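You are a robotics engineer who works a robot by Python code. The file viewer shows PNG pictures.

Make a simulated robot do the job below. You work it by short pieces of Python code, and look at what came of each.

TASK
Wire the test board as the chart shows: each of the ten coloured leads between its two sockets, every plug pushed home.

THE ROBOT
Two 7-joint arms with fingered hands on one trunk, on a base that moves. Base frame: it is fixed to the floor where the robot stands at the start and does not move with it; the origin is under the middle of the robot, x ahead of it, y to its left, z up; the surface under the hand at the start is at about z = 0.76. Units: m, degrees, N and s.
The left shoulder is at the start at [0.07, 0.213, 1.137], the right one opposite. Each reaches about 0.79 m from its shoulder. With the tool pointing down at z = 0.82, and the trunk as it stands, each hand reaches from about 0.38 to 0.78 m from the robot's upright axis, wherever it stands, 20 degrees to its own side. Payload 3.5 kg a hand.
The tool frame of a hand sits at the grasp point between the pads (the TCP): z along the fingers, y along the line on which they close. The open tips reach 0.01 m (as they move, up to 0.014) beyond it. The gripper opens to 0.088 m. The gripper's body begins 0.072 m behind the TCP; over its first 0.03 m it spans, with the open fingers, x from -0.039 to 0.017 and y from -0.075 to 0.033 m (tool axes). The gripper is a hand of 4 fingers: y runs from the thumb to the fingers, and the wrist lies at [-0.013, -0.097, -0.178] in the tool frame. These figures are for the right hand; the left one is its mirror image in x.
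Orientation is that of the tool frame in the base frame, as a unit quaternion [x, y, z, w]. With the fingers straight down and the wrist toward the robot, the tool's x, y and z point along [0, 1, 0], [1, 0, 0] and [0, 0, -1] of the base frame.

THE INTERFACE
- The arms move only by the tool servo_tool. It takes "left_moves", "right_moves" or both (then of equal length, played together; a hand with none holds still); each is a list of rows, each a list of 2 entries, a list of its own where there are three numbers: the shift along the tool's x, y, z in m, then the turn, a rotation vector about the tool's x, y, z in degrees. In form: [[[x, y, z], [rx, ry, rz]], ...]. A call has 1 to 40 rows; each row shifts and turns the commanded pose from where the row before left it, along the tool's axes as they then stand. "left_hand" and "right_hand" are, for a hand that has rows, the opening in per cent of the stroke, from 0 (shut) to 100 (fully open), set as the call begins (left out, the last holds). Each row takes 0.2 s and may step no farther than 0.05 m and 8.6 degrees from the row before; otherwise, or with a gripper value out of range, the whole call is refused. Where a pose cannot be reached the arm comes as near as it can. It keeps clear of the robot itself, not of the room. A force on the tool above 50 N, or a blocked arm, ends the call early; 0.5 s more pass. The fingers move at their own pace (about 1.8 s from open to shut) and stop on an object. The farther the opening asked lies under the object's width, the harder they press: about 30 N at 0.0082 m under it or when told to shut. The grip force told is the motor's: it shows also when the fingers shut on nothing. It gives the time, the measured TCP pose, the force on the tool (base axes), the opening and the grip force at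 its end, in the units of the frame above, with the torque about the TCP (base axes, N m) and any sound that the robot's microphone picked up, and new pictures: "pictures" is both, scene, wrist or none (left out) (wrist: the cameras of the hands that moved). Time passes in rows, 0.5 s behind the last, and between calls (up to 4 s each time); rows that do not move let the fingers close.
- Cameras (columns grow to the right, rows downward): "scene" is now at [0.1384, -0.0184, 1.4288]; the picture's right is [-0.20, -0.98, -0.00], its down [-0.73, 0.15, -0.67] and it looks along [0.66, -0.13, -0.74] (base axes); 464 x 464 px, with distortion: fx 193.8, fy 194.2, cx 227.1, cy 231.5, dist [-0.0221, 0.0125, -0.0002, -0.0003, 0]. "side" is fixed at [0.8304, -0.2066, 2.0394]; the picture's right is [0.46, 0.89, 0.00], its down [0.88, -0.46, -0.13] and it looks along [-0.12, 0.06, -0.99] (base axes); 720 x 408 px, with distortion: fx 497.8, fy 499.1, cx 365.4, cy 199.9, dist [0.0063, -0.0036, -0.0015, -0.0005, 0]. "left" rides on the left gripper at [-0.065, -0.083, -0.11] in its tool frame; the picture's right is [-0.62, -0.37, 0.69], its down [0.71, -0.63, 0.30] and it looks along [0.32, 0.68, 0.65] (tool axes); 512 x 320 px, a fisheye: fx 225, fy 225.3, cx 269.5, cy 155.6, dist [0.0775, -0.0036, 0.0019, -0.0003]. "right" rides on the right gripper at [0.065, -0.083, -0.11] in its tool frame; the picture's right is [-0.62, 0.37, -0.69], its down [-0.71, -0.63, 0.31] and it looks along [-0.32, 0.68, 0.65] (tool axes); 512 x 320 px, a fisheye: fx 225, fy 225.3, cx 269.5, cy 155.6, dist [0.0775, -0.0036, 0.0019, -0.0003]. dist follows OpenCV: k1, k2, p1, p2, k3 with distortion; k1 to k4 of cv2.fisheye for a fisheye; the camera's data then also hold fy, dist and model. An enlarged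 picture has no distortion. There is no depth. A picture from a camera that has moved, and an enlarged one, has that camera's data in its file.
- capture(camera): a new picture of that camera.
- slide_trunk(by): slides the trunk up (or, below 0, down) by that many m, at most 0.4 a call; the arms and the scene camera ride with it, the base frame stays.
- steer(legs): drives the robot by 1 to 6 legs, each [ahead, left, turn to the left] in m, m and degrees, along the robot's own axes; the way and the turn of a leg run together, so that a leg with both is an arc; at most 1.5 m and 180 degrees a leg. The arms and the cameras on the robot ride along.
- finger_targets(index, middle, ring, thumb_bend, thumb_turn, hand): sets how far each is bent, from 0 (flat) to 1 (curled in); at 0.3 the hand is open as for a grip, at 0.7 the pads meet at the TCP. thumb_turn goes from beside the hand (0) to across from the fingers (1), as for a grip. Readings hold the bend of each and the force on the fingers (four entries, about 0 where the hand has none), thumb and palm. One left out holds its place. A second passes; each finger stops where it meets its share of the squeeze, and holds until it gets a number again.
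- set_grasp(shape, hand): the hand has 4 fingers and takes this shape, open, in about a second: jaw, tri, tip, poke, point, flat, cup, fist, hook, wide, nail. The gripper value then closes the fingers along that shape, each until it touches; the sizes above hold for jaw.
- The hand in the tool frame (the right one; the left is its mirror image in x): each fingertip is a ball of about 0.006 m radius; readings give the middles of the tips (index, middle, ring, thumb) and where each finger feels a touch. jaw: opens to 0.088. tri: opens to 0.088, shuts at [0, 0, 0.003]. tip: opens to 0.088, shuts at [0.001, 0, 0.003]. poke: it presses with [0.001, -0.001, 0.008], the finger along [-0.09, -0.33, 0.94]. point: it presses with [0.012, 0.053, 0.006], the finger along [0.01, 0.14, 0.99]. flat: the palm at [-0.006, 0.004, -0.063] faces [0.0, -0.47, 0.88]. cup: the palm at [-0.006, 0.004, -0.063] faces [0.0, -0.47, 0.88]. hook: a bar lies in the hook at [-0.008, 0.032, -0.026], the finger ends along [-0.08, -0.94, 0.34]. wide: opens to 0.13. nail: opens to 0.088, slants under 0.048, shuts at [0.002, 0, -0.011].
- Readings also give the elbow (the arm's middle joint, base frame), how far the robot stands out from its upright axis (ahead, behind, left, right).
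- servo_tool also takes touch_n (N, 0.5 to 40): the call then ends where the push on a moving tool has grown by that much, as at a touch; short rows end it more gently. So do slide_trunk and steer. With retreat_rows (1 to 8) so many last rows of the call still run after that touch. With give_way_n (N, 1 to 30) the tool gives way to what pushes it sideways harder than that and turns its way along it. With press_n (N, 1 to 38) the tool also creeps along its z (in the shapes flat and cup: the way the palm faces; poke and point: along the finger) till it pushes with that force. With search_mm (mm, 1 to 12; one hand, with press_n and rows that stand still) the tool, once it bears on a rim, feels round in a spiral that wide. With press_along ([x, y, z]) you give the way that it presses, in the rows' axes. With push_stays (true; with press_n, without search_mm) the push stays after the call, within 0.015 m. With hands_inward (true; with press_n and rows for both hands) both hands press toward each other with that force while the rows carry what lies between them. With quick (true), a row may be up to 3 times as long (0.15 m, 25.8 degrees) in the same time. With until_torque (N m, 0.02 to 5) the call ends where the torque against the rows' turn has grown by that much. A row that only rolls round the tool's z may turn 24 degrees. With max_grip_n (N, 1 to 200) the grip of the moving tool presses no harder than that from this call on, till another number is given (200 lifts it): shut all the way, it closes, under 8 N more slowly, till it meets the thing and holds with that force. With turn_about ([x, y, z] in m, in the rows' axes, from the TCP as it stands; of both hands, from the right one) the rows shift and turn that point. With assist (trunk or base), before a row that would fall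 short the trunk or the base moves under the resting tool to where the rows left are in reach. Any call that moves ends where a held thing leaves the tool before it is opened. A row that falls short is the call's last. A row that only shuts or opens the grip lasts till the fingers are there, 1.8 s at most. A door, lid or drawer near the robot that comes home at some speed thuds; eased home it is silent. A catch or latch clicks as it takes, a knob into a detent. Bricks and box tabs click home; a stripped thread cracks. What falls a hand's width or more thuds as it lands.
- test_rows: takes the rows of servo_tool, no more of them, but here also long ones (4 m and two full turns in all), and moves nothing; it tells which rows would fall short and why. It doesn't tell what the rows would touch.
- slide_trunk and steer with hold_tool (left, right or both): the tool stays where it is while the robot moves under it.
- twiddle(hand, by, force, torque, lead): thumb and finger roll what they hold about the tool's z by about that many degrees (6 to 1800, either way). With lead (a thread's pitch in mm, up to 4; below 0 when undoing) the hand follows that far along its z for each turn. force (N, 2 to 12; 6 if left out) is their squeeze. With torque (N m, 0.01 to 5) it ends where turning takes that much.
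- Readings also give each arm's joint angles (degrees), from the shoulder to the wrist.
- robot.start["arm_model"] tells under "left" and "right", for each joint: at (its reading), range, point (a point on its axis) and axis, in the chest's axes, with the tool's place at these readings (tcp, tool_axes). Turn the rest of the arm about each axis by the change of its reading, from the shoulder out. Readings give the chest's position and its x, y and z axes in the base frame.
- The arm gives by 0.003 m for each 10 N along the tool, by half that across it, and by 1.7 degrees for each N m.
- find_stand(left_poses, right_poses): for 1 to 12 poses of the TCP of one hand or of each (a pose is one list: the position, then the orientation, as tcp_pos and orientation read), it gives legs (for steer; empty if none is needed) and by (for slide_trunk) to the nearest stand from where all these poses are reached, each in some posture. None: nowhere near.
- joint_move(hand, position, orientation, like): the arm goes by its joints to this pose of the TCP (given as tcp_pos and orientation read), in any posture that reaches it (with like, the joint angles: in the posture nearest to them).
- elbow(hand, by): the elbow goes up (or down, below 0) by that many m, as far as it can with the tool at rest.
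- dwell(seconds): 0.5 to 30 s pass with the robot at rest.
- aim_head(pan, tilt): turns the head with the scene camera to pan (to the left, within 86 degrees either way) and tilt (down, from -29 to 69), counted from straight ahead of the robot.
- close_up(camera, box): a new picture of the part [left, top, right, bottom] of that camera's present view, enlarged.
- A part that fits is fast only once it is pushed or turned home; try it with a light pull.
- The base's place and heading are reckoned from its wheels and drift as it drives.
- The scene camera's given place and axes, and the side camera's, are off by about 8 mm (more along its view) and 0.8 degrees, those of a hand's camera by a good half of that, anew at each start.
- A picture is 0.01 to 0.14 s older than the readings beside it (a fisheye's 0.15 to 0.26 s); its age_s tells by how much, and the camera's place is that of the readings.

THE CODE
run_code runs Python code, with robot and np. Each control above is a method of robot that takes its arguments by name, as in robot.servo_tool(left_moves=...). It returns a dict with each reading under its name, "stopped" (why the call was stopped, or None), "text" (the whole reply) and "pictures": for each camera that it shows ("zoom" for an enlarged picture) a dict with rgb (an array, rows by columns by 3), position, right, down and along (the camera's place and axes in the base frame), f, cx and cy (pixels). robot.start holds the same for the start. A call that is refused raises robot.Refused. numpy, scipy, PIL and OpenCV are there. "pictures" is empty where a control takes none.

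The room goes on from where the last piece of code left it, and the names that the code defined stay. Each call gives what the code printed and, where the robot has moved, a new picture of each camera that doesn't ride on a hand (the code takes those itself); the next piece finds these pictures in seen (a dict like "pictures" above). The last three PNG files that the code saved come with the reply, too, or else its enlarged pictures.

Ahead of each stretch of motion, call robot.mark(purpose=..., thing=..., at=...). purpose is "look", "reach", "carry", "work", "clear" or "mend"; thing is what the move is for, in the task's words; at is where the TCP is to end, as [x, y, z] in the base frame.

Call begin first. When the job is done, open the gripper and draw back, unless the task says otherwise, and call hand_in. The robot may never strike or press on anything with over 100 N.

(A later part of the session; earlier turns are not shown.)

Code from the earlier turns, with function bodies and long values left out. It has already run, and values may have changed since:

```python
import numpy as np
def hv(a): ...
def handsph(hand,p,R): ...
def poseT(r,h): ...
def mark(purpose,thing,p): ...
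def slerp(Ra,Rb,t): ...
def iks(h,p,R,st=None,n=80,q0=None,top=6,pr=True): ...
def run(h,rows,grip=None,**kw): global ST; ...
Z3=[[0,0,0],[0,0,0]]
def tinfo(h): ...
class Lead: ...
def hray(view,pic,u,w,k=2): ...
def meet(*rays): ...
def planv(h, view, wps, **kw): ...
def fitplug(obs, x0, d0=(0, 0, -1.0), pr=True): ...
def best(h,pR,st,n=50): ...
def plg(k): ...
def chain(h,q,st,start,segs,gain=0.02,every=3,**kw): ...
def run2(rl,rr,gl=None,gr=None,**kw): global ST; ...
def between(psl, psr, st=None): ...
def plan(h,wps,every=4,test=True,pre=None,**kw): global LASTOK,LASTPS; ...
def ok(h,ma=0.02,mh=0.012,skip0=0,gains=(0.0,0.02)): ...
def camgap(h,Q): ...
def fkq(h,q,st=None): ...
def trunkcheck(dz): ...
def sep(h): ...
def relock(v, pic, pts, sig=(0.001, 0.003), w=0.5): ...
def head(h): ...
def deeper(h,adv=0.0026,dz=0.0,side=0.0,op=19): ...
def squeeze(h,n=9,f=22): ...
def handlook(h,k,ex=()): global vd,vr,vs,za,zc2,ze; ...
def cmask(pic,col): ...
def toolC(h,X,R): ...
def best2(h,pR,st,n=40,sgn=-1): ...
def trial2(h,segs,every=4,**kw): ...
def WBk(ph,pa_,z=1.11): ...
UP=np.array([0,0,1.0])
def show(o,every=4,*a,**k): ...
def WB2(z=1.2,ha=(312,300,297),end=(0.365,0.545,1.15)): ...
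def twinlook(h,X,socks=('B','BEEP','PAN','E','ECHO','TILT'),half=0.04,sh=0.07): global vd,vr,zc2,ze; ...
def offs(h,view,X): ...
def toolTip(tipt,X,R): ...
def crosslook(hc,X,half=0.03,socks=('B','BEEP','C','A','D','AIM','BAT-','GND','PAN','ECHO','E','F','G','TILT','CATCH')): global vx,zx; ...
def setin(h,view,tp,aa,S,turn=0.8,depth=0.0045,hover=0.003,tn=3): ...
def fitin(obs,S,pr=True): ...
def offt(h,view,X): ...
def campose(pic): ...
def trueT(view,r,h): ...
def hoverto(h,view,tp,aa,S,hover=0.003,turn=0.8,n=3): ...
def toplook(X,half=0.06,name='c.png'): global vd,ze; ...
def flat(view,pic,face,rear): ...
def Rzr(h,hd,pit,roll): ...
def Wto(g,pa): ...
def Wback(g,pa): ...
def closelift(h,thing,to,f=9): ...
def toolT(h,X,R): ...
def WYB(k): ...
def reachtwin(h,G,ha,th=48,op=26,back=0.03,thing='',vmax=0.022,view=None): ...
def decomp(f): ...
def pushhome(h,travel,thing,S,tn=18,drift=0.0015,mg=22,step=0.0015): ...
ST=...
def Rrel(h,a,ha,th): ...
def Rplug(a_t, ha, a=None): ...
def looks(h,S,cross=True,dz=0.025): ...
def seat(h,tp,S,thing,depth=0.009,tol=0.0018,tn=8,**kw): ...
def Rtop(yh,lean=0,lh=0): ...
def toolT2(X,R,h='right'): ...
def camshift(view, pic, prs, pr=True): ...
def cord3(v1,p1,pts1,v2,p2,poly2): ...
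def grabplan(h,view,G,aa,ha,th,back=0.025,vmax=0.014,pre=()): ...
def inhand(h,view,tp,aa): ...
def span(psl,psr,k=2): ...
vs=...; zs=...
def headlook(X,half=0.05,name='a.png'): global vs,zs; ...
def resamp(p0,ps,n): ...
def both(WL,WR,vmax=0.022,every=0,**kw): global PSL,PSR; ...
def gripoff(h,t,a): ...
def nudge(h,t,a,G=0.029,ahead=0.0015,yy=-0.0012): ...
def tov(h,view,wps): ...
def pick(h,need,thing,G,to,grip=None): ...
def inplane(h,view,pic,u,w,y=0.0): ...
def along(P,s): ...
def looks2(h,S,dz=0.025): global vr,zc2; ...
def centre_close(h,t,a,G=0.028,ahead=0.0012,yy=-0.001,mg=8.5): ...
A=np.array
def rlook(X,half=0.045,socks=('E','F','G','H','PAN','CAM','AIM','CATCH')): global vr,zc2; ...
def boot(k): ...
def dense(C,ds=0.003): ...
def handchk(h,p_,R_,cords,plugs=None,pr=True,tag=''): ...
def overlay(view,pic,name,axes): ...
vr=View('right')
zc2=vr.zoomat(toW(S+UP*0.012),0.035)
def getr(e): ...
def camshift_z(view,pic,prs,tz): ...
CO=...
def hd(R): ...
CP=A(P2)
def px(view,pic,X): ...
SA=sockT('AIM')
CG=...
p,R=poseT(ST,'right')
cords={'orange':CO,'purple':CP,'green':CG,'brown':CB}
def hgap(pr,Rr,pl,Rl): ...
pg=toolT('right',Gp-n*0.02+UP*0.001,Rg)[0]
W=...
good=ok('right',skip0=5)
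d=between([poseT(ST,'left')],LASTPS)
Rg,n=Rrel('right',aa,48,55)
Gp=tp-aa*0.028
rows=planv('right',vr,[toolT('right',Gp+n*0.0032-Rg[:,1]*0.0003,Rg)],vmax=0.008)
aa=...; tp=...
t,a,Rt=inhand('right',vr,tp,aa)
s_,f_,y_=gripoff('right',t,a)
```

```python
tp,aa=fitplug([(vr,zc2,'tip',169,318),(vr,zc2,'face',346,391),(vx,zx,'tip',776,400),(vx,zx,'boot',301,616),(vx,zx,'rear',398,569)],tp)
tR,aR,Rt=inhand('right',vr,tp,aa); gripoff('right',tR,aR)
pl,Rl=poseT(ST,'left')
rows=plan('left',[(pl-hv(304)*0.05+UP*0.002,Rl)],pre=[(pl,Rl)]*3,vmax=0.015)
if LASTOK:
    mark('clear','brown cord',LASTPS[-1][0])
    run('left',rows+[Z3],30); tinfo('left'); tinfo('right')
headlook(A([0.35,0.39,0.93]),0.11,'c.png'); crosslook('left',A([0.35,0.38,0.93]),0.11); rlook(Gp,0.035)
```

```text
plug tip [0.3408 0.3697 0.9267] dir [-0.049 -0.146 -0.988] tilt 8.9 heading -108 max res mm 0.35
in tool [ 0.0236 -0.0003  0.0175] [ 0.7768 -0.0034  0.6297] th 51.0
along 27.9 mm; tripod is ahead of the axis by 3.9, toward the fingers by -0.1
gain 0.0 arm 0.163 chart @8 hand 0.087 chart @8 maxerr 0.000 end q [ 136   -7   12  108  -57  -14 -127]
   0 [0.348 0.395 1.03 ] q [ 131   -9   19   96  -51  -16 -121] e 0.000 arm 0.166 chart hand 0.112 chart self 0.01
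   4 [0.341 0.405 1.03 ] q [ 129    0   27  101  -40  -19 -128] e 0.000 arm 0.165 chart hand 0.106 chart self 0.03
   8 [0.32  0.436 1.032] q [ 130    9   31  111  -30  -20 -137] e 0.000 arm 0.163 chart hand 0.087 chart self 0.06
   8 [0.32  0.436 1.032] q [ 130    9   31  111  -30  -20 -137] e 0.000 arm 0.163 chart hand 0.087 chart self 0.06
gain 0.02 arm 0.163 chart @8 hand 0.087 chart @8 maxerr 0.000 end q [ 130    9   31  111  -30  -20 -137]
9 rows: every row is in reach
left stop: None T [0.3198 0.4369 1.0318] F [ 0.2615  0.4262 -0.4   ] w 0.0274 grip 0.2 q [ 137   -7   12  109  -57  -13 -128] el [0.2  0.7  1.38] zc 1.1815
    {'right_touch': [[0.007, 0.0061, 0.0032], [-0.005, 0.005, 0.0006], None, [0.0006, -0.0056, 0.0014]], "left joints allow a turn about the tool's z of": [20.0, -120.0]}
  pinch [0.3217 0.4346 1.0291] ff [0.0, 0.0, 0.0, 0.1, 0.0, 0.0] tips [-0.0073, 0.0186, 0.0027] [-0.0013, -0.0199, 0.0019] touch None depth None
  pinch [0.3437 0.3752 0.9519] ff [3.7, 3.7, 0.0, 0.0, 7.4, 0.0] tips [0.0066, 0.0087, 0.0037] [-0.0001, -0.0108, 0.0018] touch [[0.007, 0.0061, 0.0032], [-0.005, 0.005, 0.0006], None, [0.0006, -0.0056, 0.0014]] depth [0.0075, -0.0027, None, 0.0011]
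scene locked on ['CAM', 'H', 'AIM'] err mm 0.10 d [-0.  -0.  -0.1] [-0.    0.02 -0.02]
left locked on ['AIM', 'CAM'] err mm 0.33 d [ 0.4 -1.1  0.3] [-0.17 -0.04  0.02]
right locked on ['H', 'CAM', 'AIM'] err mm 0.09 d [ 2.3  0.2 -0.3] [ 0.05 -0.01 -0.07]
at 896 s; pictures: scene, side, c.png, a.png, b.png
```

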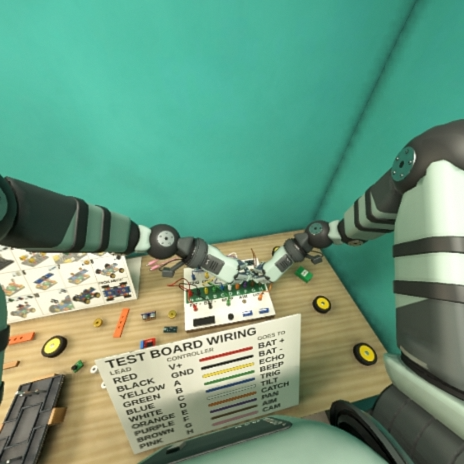

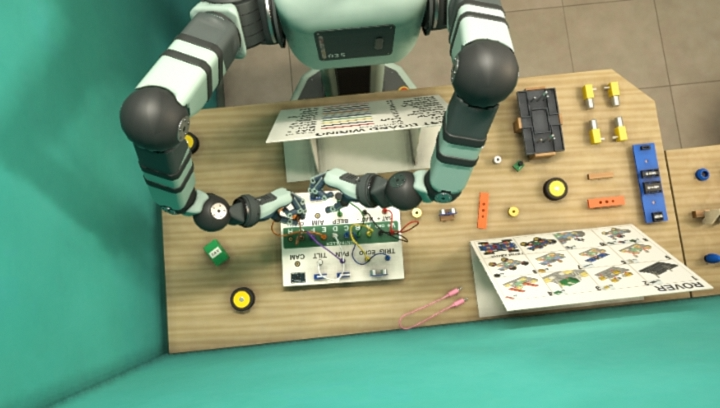

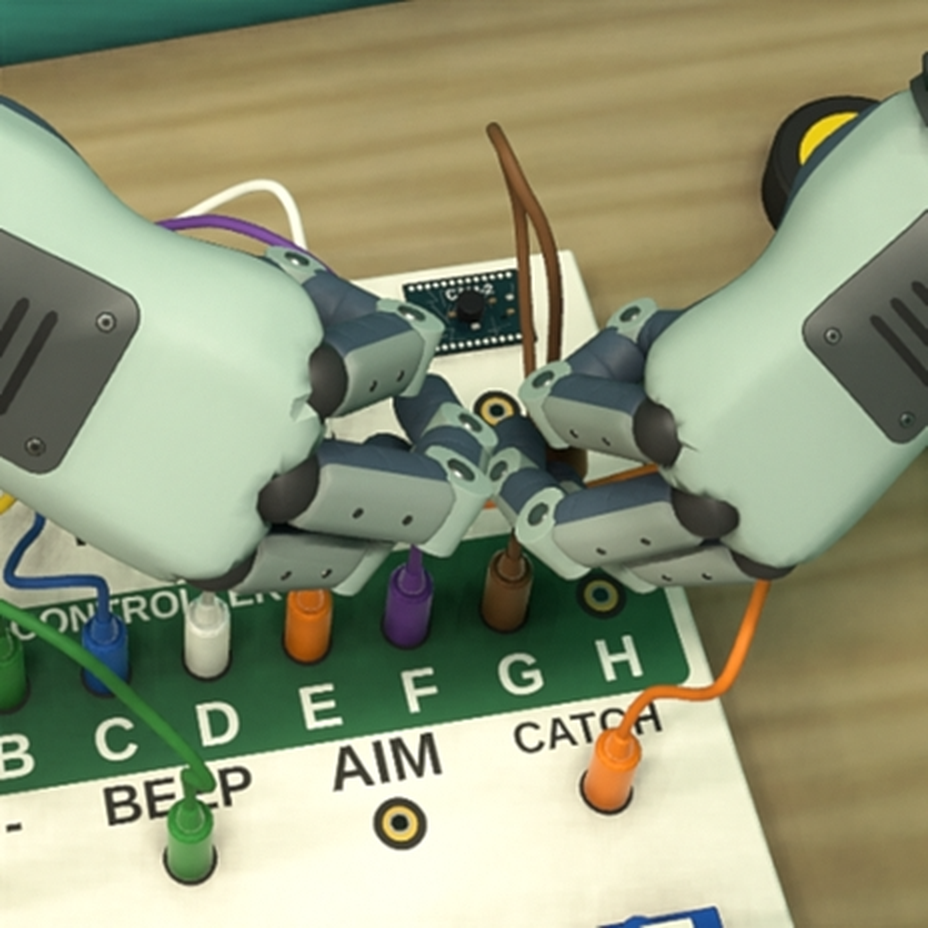

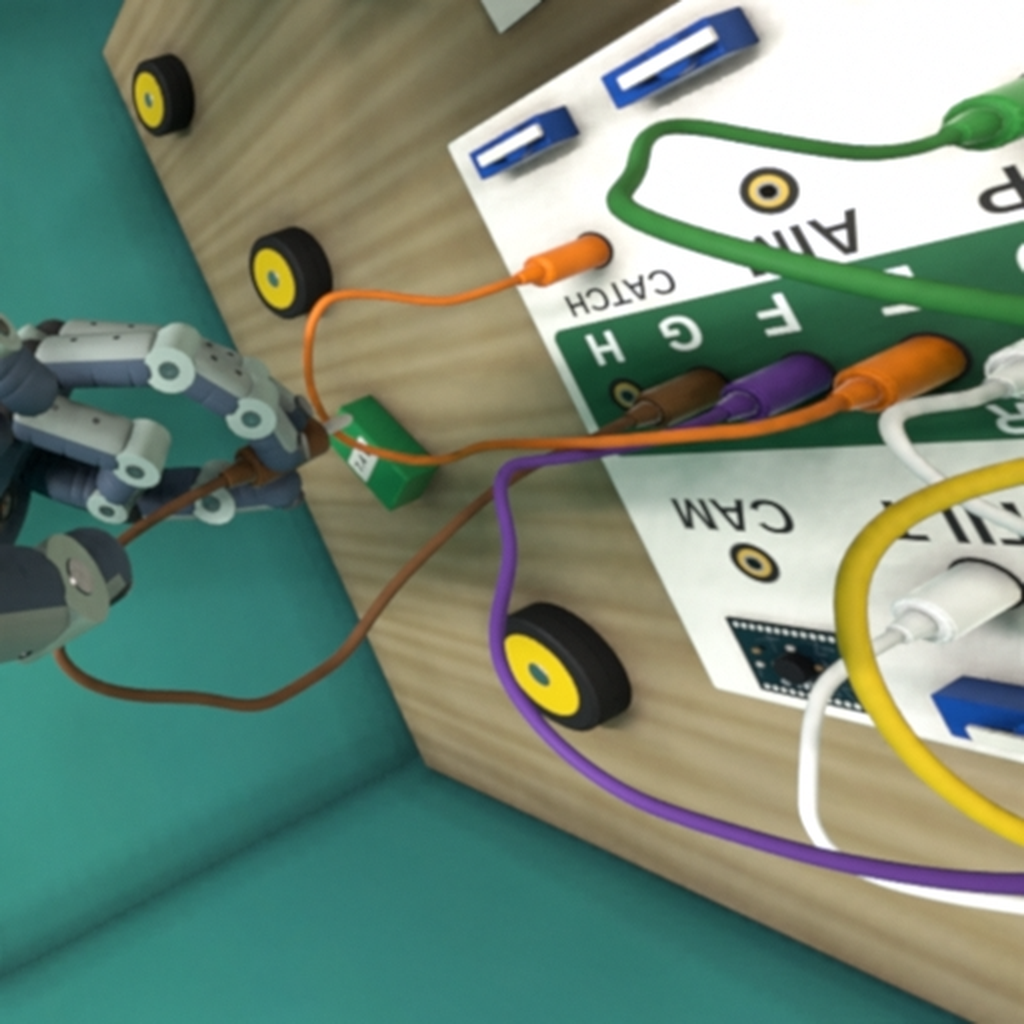

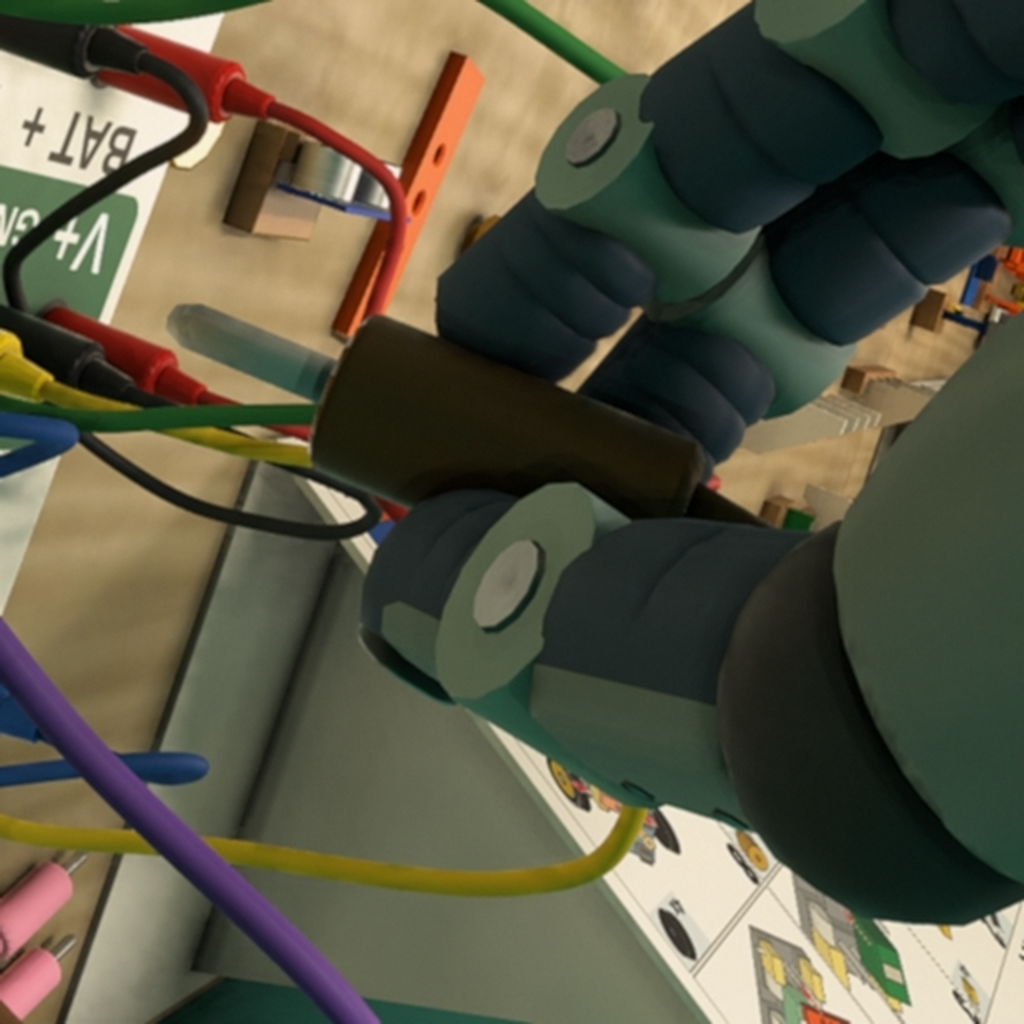

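```python
pt_,Rt=trueT(vr,ST,'right'); pl,Rl=poseT(ST,'left')
Rh=Rplug(aR,20)
tips=[(A([0.334,0.383,0.905]),0.45),(A([0.326,0.403,0.875]),0.95),(A([0.324,0.406,0.84]),1),(SA+UP*0.008,1)]
WT=[toolTip(tR,X_,slerp(Rt,Rh,f)) for X_,f in tips]
cords={'orange':CO,'purple':CP,'green':CG}
WR=tov('right',vr,WT)
rows=plan('right',WR,vmax=0.016,every=2); good=ok('right',mh=0.005); d=between([(pl,Rl)],LASTPS); print(good,d)
for (p_,R_) in LASTPS: handchk('right',p_,R_,cords,tag='%s gap %.3f'%(np.round(p_,3),hgap(p_,R_,pl,Rl)[0]))
```

```text
gain 0.0 arm 0.043 chart @6 hand 0.012 plugs @11 maxerr 0.000 end q [ 102   24   -6  118  -62    9 -168]
   0 [0.341 0.375 0.953] q [ 130   17  -16  113  -56  -30 -153] e 0.000 arm 0.147 chart hand 0.081 gus self 0.09
   2 [0.336 0.382 0.937] q [ 129   21  -14  119  -53  -18 -157] e 0.000 arm 0.112 chart hand 0.064 gus self 0.10
   4 [0.33  0.394 0.92 ] q [ 124   24  -12  126  -54   -4 -161] e 0.000 arm 0.070 chart hand 0.047 gus self 0.10
   6 [0.325 0.403 0.896] q [ 116   23  -11  127  -60    6 -165] e 0.000 arm 0.043 chart hand 0.040 gus self 0.10
   8 [0.324 0.405 0.865] q [ 108   19  -12  123  -67   10 -167] e 0.000 arm 0.048 chart hand 0.034 plugs self 0.10
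   10 [0.324 0.404 0.838] q [ 102   18  -11  118  -69   11 -167] e 0.000 arm 0.059 chart hand 0.012 plugs self 0.10
   11 [0.324 0.404 0.834] q [ 101   18  -11  117  -70   11 -167] e 0.000 arm 0.061 chart hand 0.012 plugs self 0.10
gain 0.02 arm 0.043 chart @6 hand 0.012 plugs @11 maxerr 0.000 end q [ 101   18  -11  117  -70   11 -167]
12 rows: every row is in reach
arms apart 0.035 @0
True 0.03502594136876341
[0.341 0.375 0.953] gap 0.048 
[0.339 0.378 0.946] gap 0.046 
[0.336 0.382 0.937] gap 0.045 
[0.333 0.388 0.928] gap 0.045 
[0.33  0.394 0.92 ] gap 0.047 
[0.327 0.4   0.91 ] gap 0.052 
[0.325 0.403 0.896] gap 0.065 
[0.324 0.404 0.881] gap 0.079 
[0.324 0.405 0.865] gap 0.093 
[0.324 0.405 0.85 ] gap 0.107 orange 4 at [0.304 0.339 0.888] (tool [-0.004 -0.055 -0.056]) len 0
[0.324 0.404 0.838] gap 0.117 
[0.324 0.404 0.834] gap 0.121
at 896 s; pictures: scene, side
```

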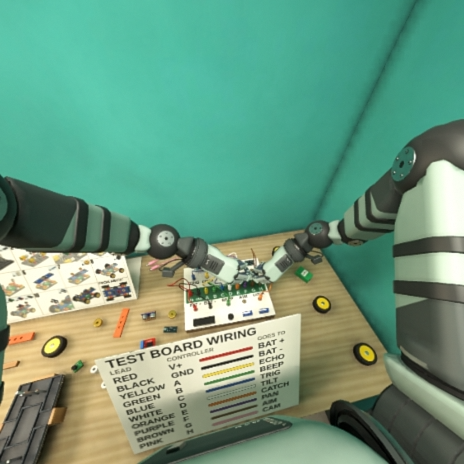

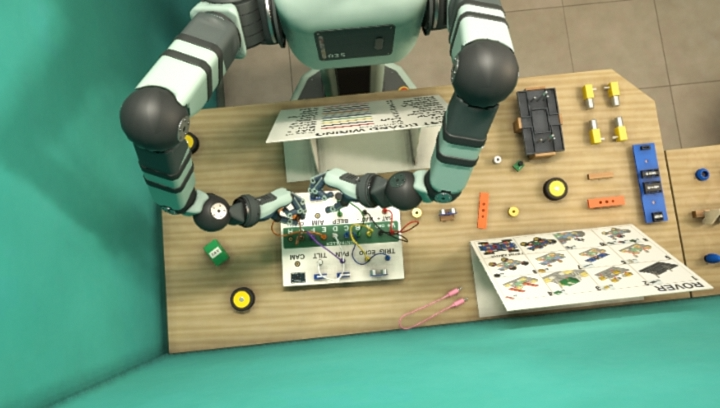

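```python
def boxgap(h,p_,R_,boxes):
    X,r=handsph(h,p_[None],R_[None]); X=X[0]; out=[]
    for lo,hi in boxes:
        q=np.clip(X,lo,hi); d=np.linalg.norm(X-q,axis=1)-r; i=d.argmin()
        out.append('%.0f mm at tool %s r %.3f'%(d[i]*1000,np.round(R_.T@(X[i]-p_),3),r[i]))
    return out
SV=[([0.27,0.383,0.79],[0.285,0.422,0.822]),([0.27,0.327,0.79],[0.285,0.366,0.822]),([0.258,0.315,0.76],[0.5,0.63,0.7975])]
for ha in (16,20,24,28,34):
    R_=Rplug(aR,ha); p_,_=toolTip(tR,SA-UP*0.0145,R_)
    print(ha,boxgap('right',p_,R_,SV)); handchk('right',p_,R_,cords); iks('right',p_,R_,top=1)
```

```text
16 ['2 mm at tool [ 0.003  0.028 -0.03 ] r 0.009', '15 mm at tool [ 0.    -0.034 -0.042] r 0.010', '15 mm at tool [ 0.001  0.022 -0.012] r 0.007']
 CATCH 13
  ik [  94   11  -15  114  -79   20 -165] jm 5 cl 0.060 chart self 0.09 [0.27 0.25 1.18]
20 ['1 mm at tool [ 0.003  0.028 -0.03 ] r 0.009', '17 mm at tool [ 0.    -0.034 -0.042] r 0.010', '15 mm at tool [ 0.001  0.022 -0.012] r 0.007']
 CATCH 10 | orange 3 at [0.304 0.337 0.89 ] (tool [-0.033 -0.057 -0.082]) len 0
  ik [  95   13  -14  112  -76   15 -164] jm 8 cl 0.070 chart self 0.09 [0.27 0.25 1.18]
24 ['0 mm at tool [ 0.003  0.028 -0.03 ] r 0.009', '19 mm at tool [ 0.    -0.038 -0.065] r 0.014', '15 mm at tool [ 0.001  0.022 -0.012] r 0.007']
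 CATCH 8 | orange -1 at [0.304 0.337 0.89 ] (tool [-0.031 -0.054 -0.085]) len 9
  ik [  97   16  -11  111  -71    8 -165] jm 7 cl 0.070 plugs self 0.10 [0.27 0.23 1.19]
28 ['-1 mm at tool [ 0.003  0.028 -0.03 ] r 0.009', '20 mm at tool [ 0.    -0.038 -0.065] r 0.014', '15 mm at tool [ 0.001  0.022 -0.012] r 0.007']
 CATCH 6 | orange -5 at [0.304 0.337 0.89 ] (tool [-0.029 -0.05  -0.088]) len 21
  ik [  96   14  -14  108  -73    5 -163] jm 9 cl 0.068 plugs self 0.09 [0.27 0.24 1.19]
34 ['-1 mm at tool [ 0.003  0.028 -0.03 ] r 0.009', '23 mm at tool [ 0.    -0.038 -0.065] r 0.014', '15 mm at tool [ 0.001  0.022 -0.012] r 0.007']
 CATCH 3 | orange -9 at [0.307 0.334 0.894] (tool [-0.029 -0.05  -0.094]) len 54
  ik [  96   13  -16  104  -74    0 -162] jm 10 cl 0.065 plugs self 0.09 [0.27 0.24 1.19]
at 896 s; pictures: none, as the robot has not moved
```

```python
X=A([0.278,0.403,0.812])
toplook(X,0.03,'b.png'); crosslook('left',X,0.035); headlook(X,0.035,'c.png')
```

```text
side locked on ['H', 'AIM', 'CAM'] err mm 0.08 d [ 0. -0.  0.] [ 0.   -0.01  0.03]
left locked on ['AIM'] err mm 0.02 d [ 0.4 -1.   0.5] [-0.18 -0.04  0.06]
scene locked on ['H', 'AIM', 'CAM'] err mm 0.10 d [ 0.  -0.1 -0.1] [-0.    0.02 -0.02]
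at 896 s; pictures: b.png, a.png, c.png
```

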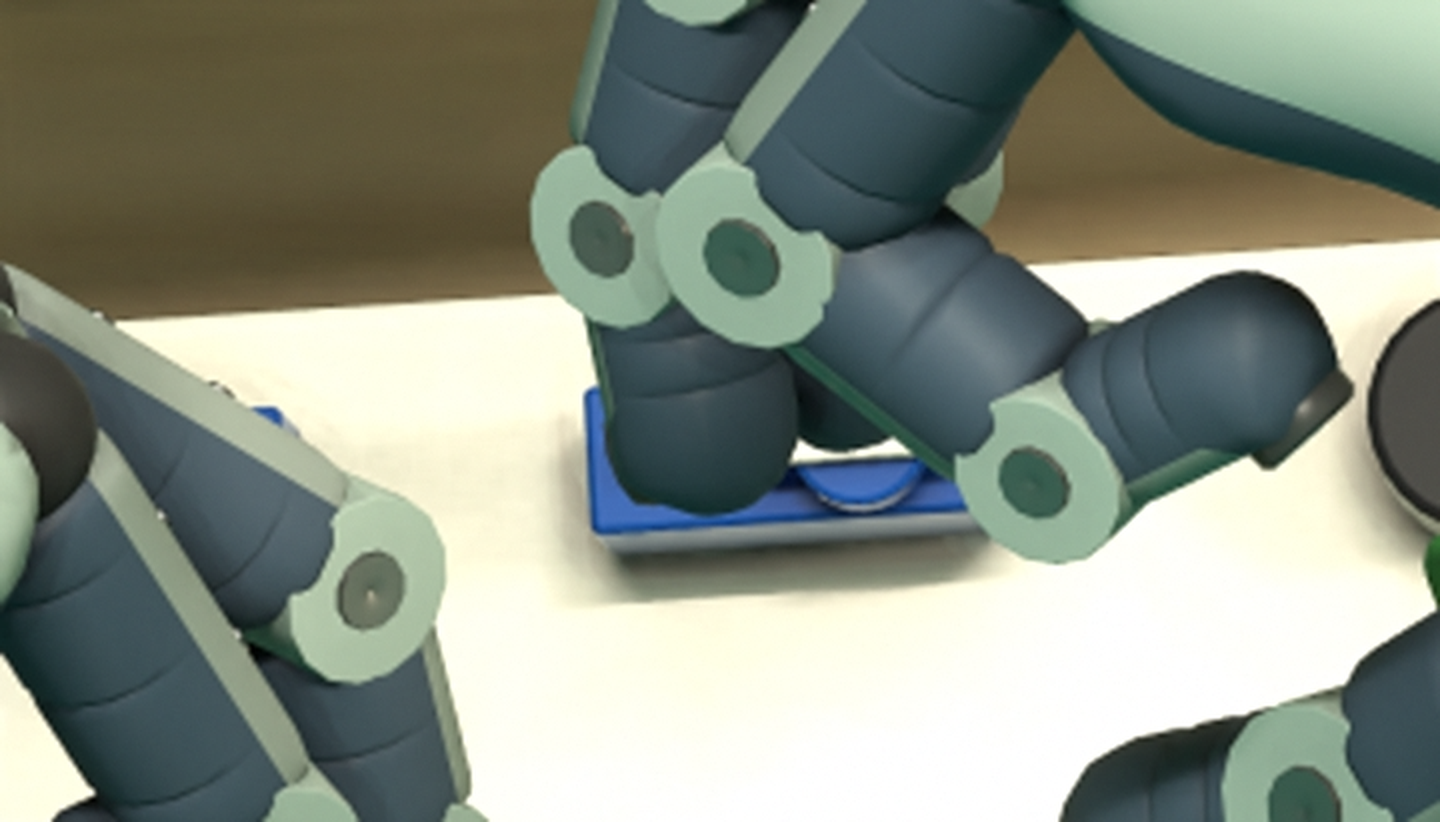

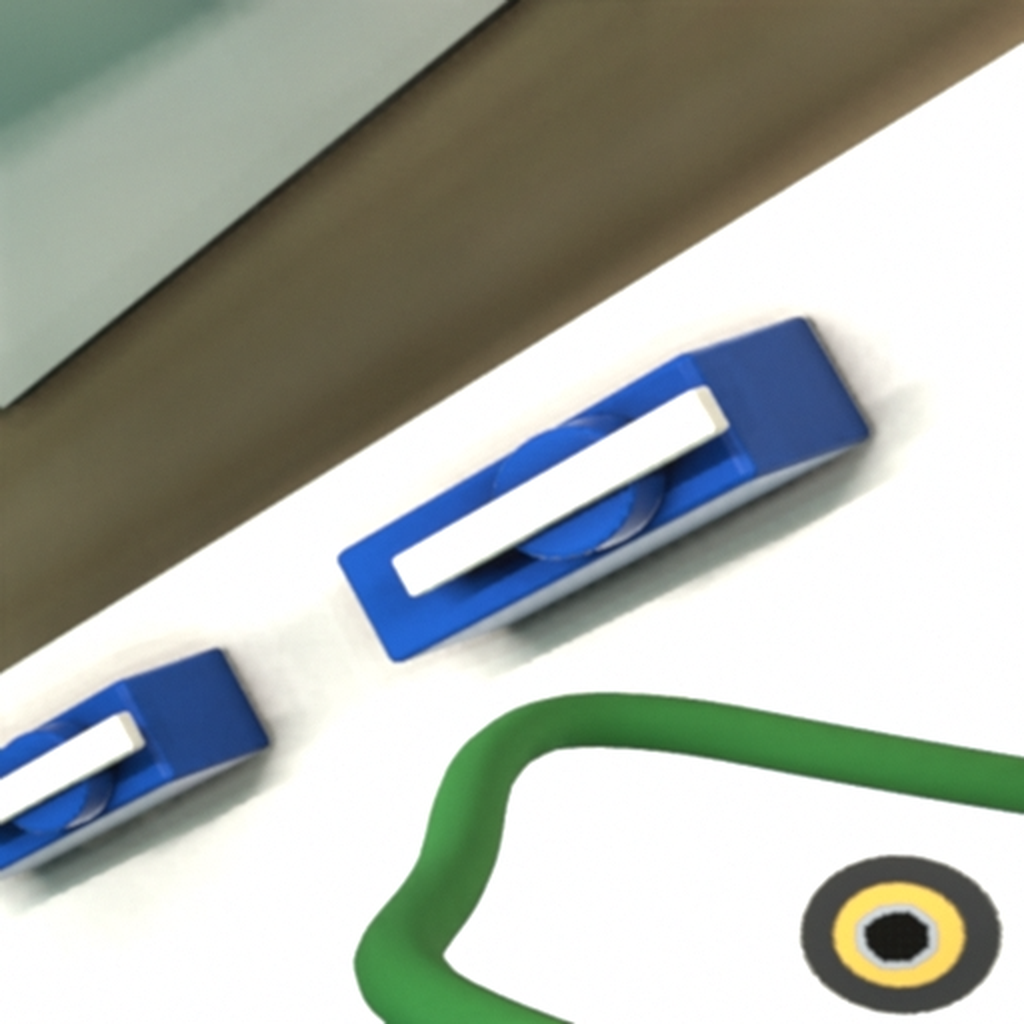

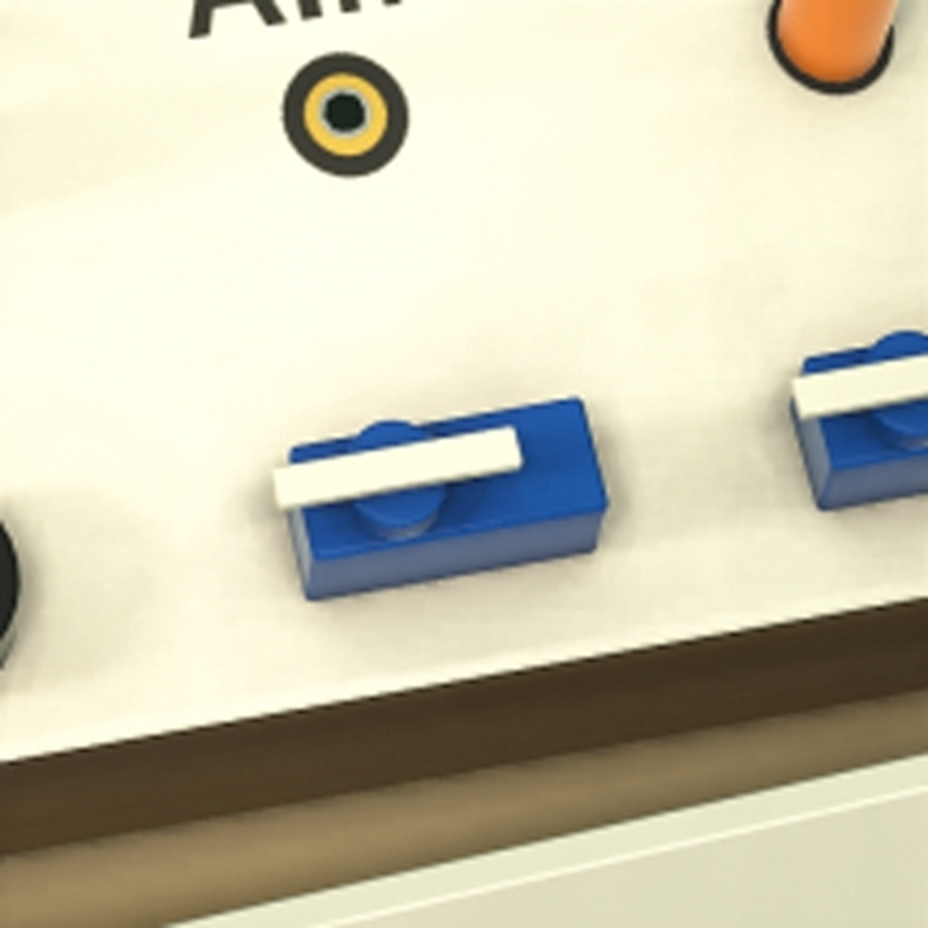

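```python
for nm,h_,l_ in [('body far-right',(581,399),(396,660)),('body near-right',(606,508),(340,557)),('body near-left',(312,560),(686,356)),('body far-left',(291,447),(748,476)),('horn far-right',(515,427),(412,596)),('horn near-left',(281,506),(700,387)),('horn far-left',(274,469),(719,433))]:
    r=meet(hray(vs,zs,*h_),hray(vx,zx,*l_)); print(nm,r)
```

```text
body far-right (array([0.2839, 0.3903, 0.8104]), np.float64(0.0001))
body near-right (array([0.2727, 0.3908, 0.8105]), np.float64(0.0002))
body near-left (array([0.2737, 0.4224, 0.8108]), np.float64(0.0002))
body far-left (array([0.285 , 0.4219, 0.8113]), np.float64(0.0001))
horn far-right (array([0.2804, 0.3991, 0.8168]), np.float64(0.0))
horn near-left (array([0.2776, 0.4252, 0.8162]), np.float64(0.0002))
horn far-left (array([0.2815, 0.4249, 0.8163]), np.float64(0.0))
at 896 s; pictures: none, as the robot has not moved
```

```python
Rh=Rplug(aR,22)
WT=[toolTip(tR,X_,slerp(Rt,Rh,f)) for X_,f in tips]
WR=tov('right',vr,WT)
rows=plan('right',WR,vmax=0.016,every=0); good=ok('right',mh=0.005)
if good:
    mark('carry','brown plug (twin)',WR[-1][0])
    run('right',rows+[Z3]*2,None); tinfo('right')
    X=SA+UP*0.02
    rlook(X,0.035); crosslook('left',X,0.04); headlook(X,0.04,'c.png')
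```

```text
gain 0.0 arm 0.048 chart @6 hand 0.012 plugs @11 maxerr 0.000 end q [ 102   24   -6  117  -62    7 -168]
gain 0.02 arm 0.048 chart @6 hand 0.012 plugs @11 maxerr 0.000 end q [ 101   18  -11  116  -69    9 -166]
12 rows: every row is in reach
right stop: None T [0.3244 0.403  0.8344] F [-0.707  -0.3875  0.6   ] w 0.0068 grip 5.5 q [ 103   24   -7  118  -62    6 -169] el [0.25 0.2  1.21] zc 1.1815
    {'left_mean force': [0.41, -0.16, 0.37], 'right_mean force': [-0.18, -0.2, 0.25], 'right_touch': [[0.0056, 0.0057, 0.0042], [-0.0046, 0.0052, 0.0009], None, [0.0007, -0.0046, 0.0016]], "right joints allow a turn about the tool's z of": [190.0, -40.0]}
  pinch [0.3274 0.4039 0.8319] ff [3.5, 3.4, 0.1, 0.0, 6.4, 0.0] tips [0.0074, 0.0092, 0.0029] [-0.0001, -0.0108, 0.0018] touch [[0.0056, 0.0057, 0.0042], [-0.0046, 0.0052, 0.0009], None, [0.0007, -0.0046, 0.0016]] depth [0.007, -0.003, None, 0.0016]
right locked on ['H', 'AIM'] err mm 0.02 d [ 2.9 -0.6  0.7] [ 0.07 -0.07 -0.12]
left locked on ['H', 'AIM'] err mm 0.07 d [-0.  -0.9 -0.1] [-0.05  0.01 -0.04]
scene locked on ['H'] err mm 0.01 d [-0.1 -0.  -0. ] [-0.01  0.02 -0.01]
at 899 s; pictures: scene, side, b.png, a.png, c.png
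```

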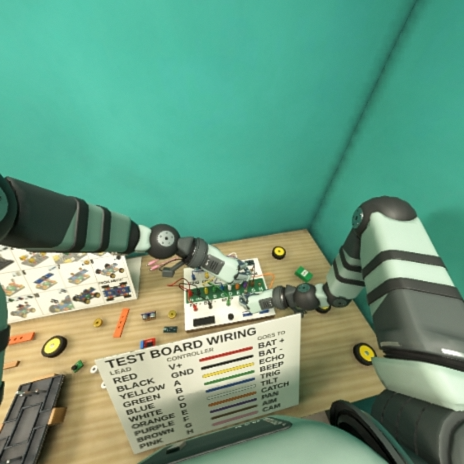

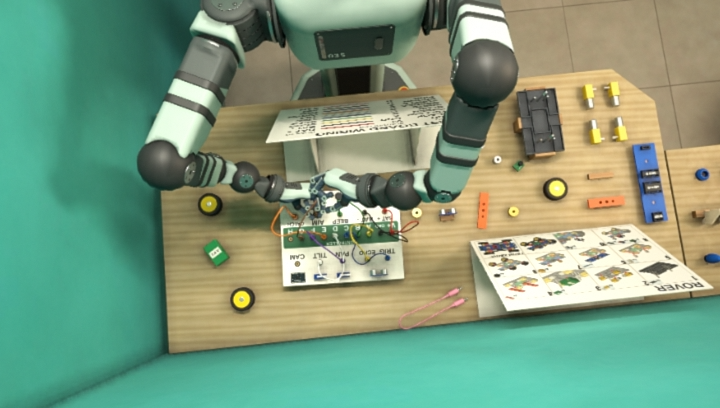

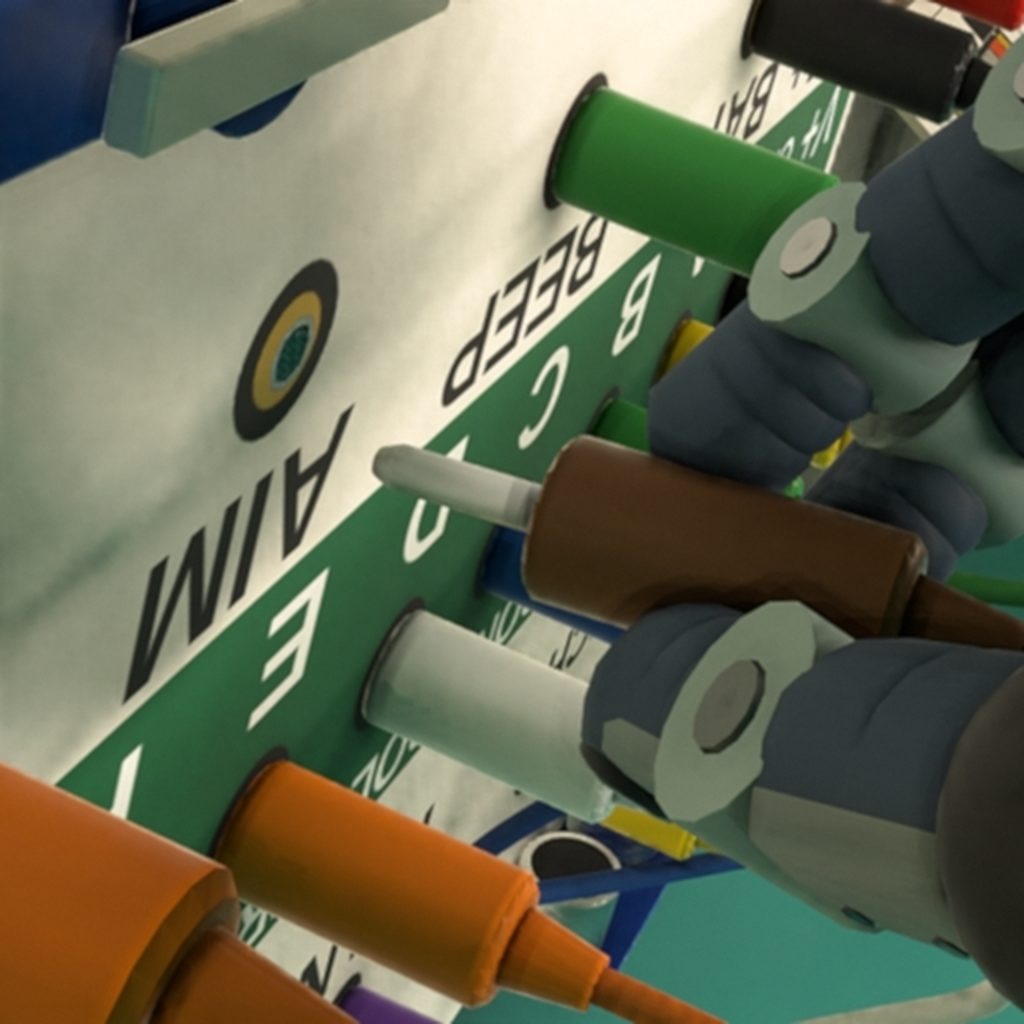

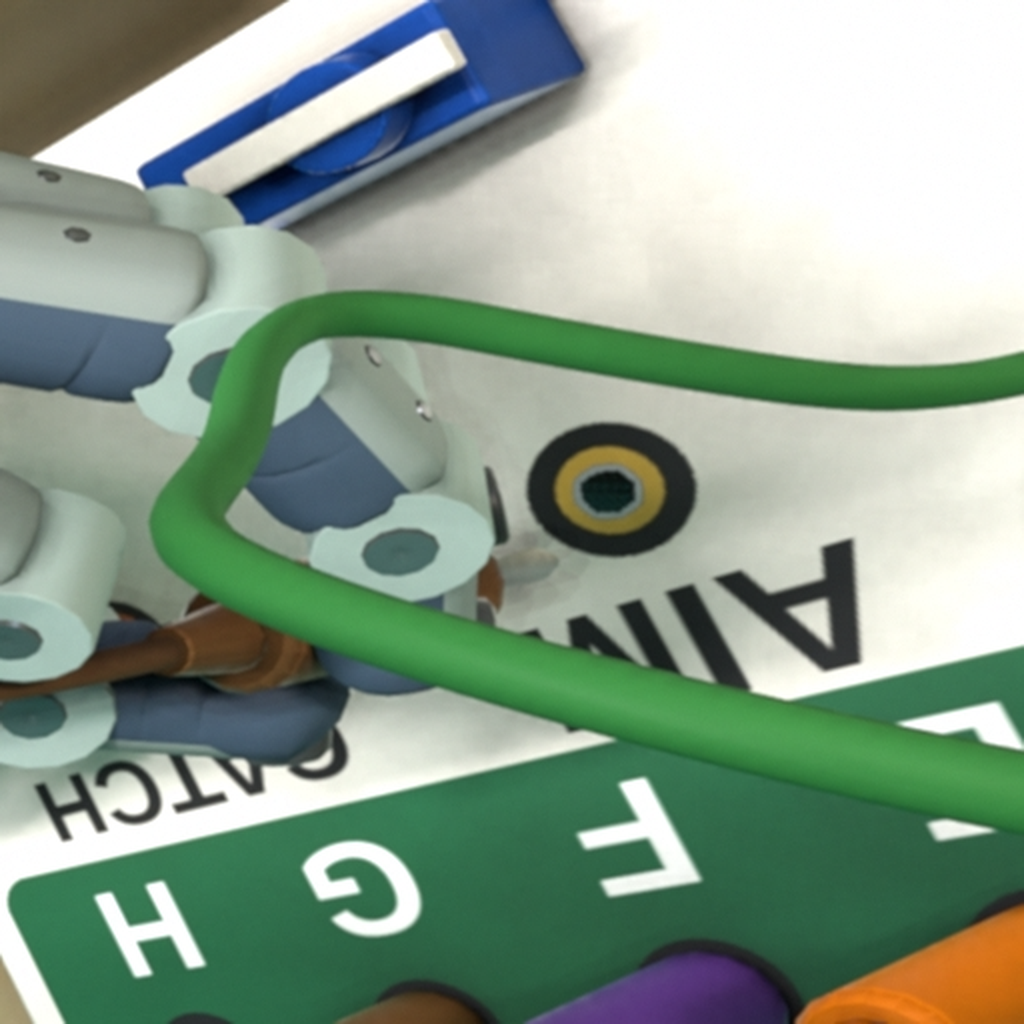

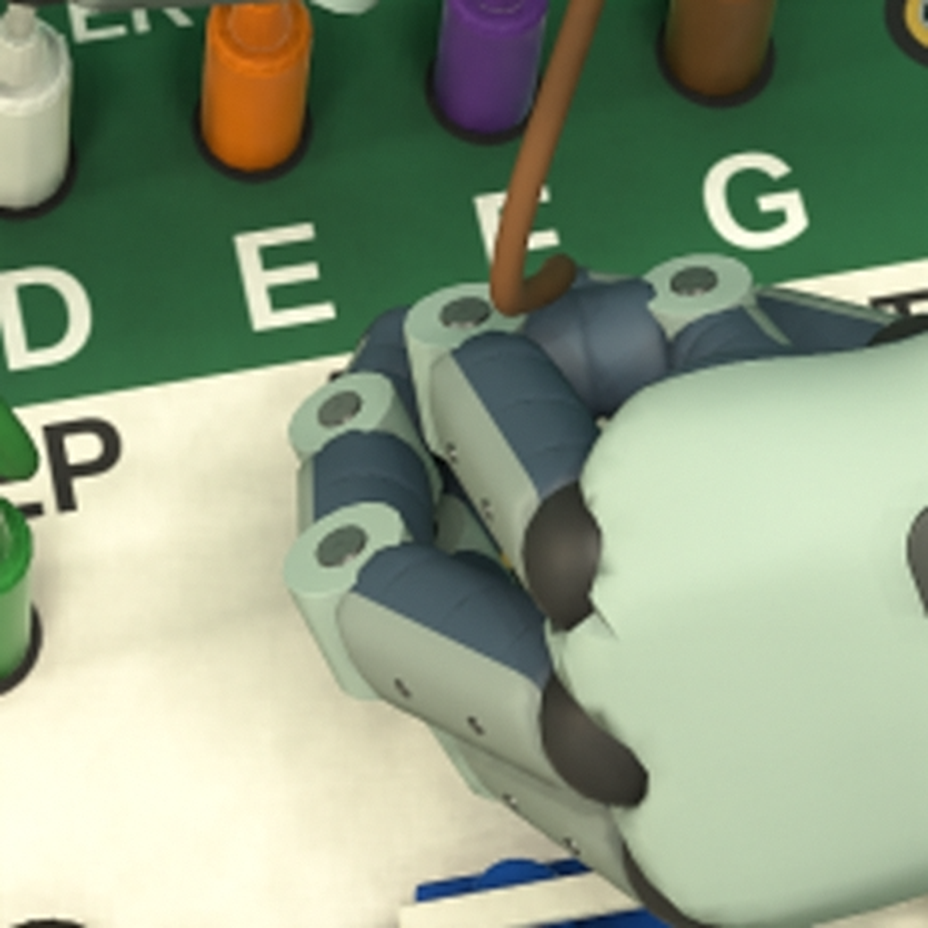

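```python
print('AIM in right',px(vr,zc2,SA),'left',px(vx,zx,SA))
tp,aa=fitplug([(vr,zc2,'tip',374,463),(vr,zc2,'face',552,516),(vx,zx,'tip',557,563),(vx,zx,'boot',170,650),(vx,zx,'rear',252,636)],SA+UP*0.008)
print((SA-tp)*1000); t,a,Rt=inhand('right',vr,tp,aa); gripoff('right',t,a)
overlay(vr,zc2,'b.png',[(tp,aa,(255,0,0))]); overlay(vx,zx,'a.png',[(tp,aa,(255,0,0))])
```

```text
AIM in right [288.7 350.4] left [607.3 490.6]
plug tip [0.329  0.4037 0.8064] dir [ 0.127  0.004 -0.992] tilt 7.3 heading 2 max res mm 0.34
[-5.0184  1.2022 -8.9254]
in tool [ 0.0223 -0.0012  0.0198] [ 0.699  -0.0465  0.7136] th 44.5
along 28.0 mm; tripod is ahead of the axis by 4.5, toward the fingers by -0.4
at 899 s; pictures: b.png, a.png
```

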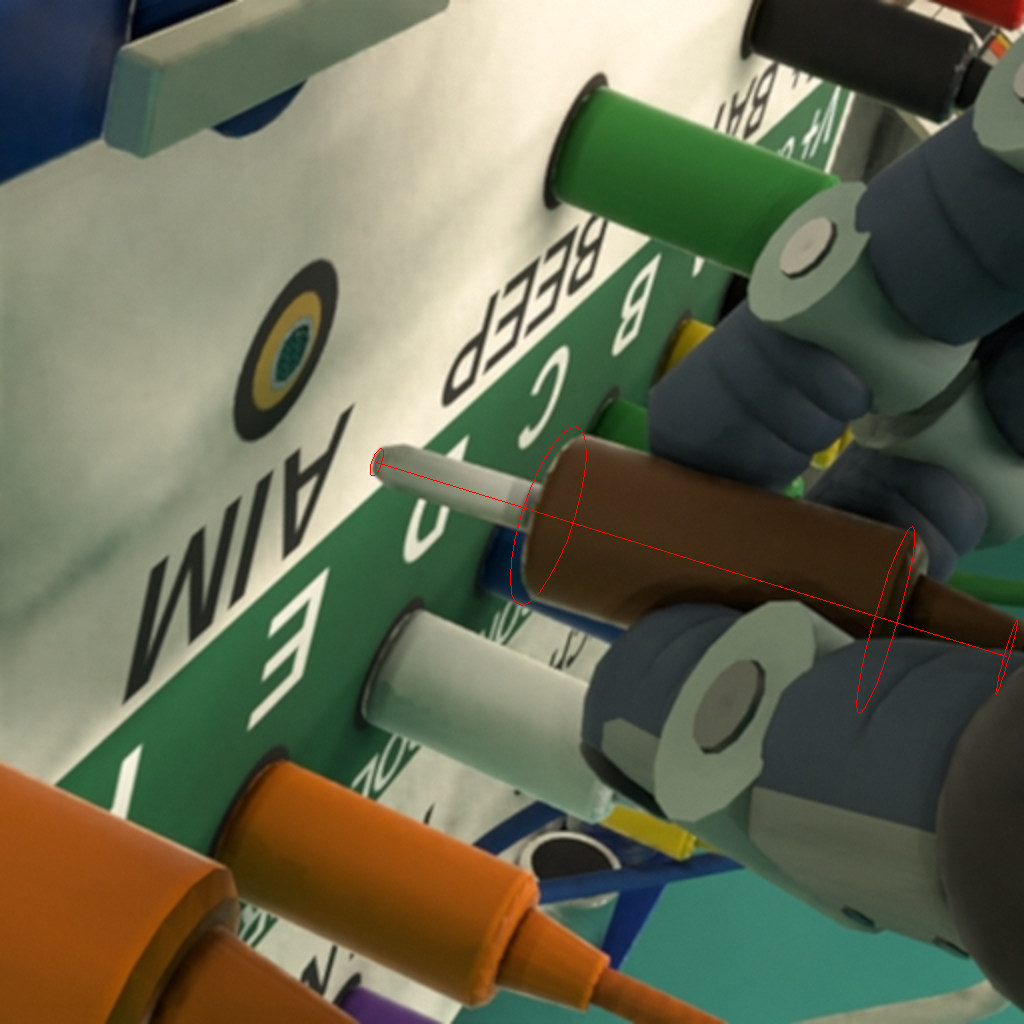

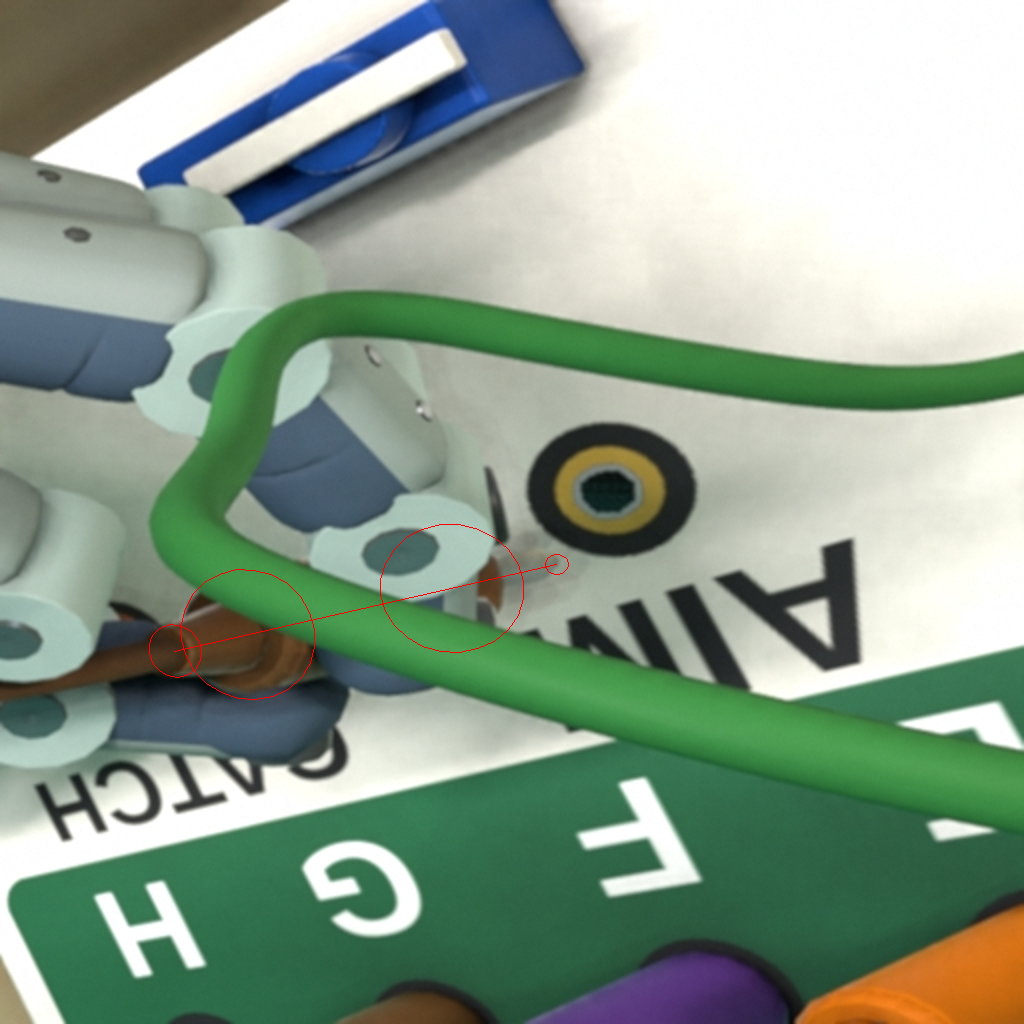

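```python
rows=hoverto('right',vr,tp,aa,SA,turn=0.9,n=4)
print(robot.test_rows(right_moves=rows)['text'][:100])
mark('carry','brown plug (twin)',SA+UP*0.031)
run('right',rows+[Z3]*2,None); tinfo('right')
X=SA+UP*0.015
rlook(X,0.03); crosslook('left',X,0.035)
print('AIM in right',px(vr,zc2,SA),'left',px(vx,zx,SA))
```

```text
move [-1.6  1.3 -5.9]
every row is in reach
right fingertips at the last pose, as now bent (base frame): [[0.665, -0.245, 
right stop: None T [0.3228 0.4052 0.8282] F [ 0.2034 -0.2421  0.4   ] w 0.0067 grip 5.9 q [ 104   23   -7  116  -59    4 -160] el [0.25 0.2  1.22] zc 1.1815
    {'left_mean force': [-0.36, -0.15, -0.02], 'right_mean force': [0.0, -0.06, 0.25], 'right_touch': [[0.0059, 0.0059, 0.0041], [-0.0052, 0.0052, 0.0008], None, [0.001, -0.0047, 0.0019]], "right joints allow a turn about the tool's z of": [180.0, -60.0]}
  pinch [0.3254 0.4061 0.8254] ff [3.0, 2.5, 0.0, 0.0, 5.1, 0.0] tips [0.0074, 0.0092, 0.0029] [-0.0001, -0.0108, 0.0018] touch [[0.0059, 0.0059, 0.0041], [-0.0052, 0.0052, 0.0008], None, [0.001, -0.0047, 0.0019]] depth [0.0068, -0.0033, None, 0.0023]
right no sockets
left locked on ['H'] err mm 0.01 d [-0.1 -0.3  0.3] [-0.07  0.02 -0.01]
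AIM in right [311.3 424.6] left [598.9 497.3]
at 901 s; pictures: scene, side, b.png, a.png
```

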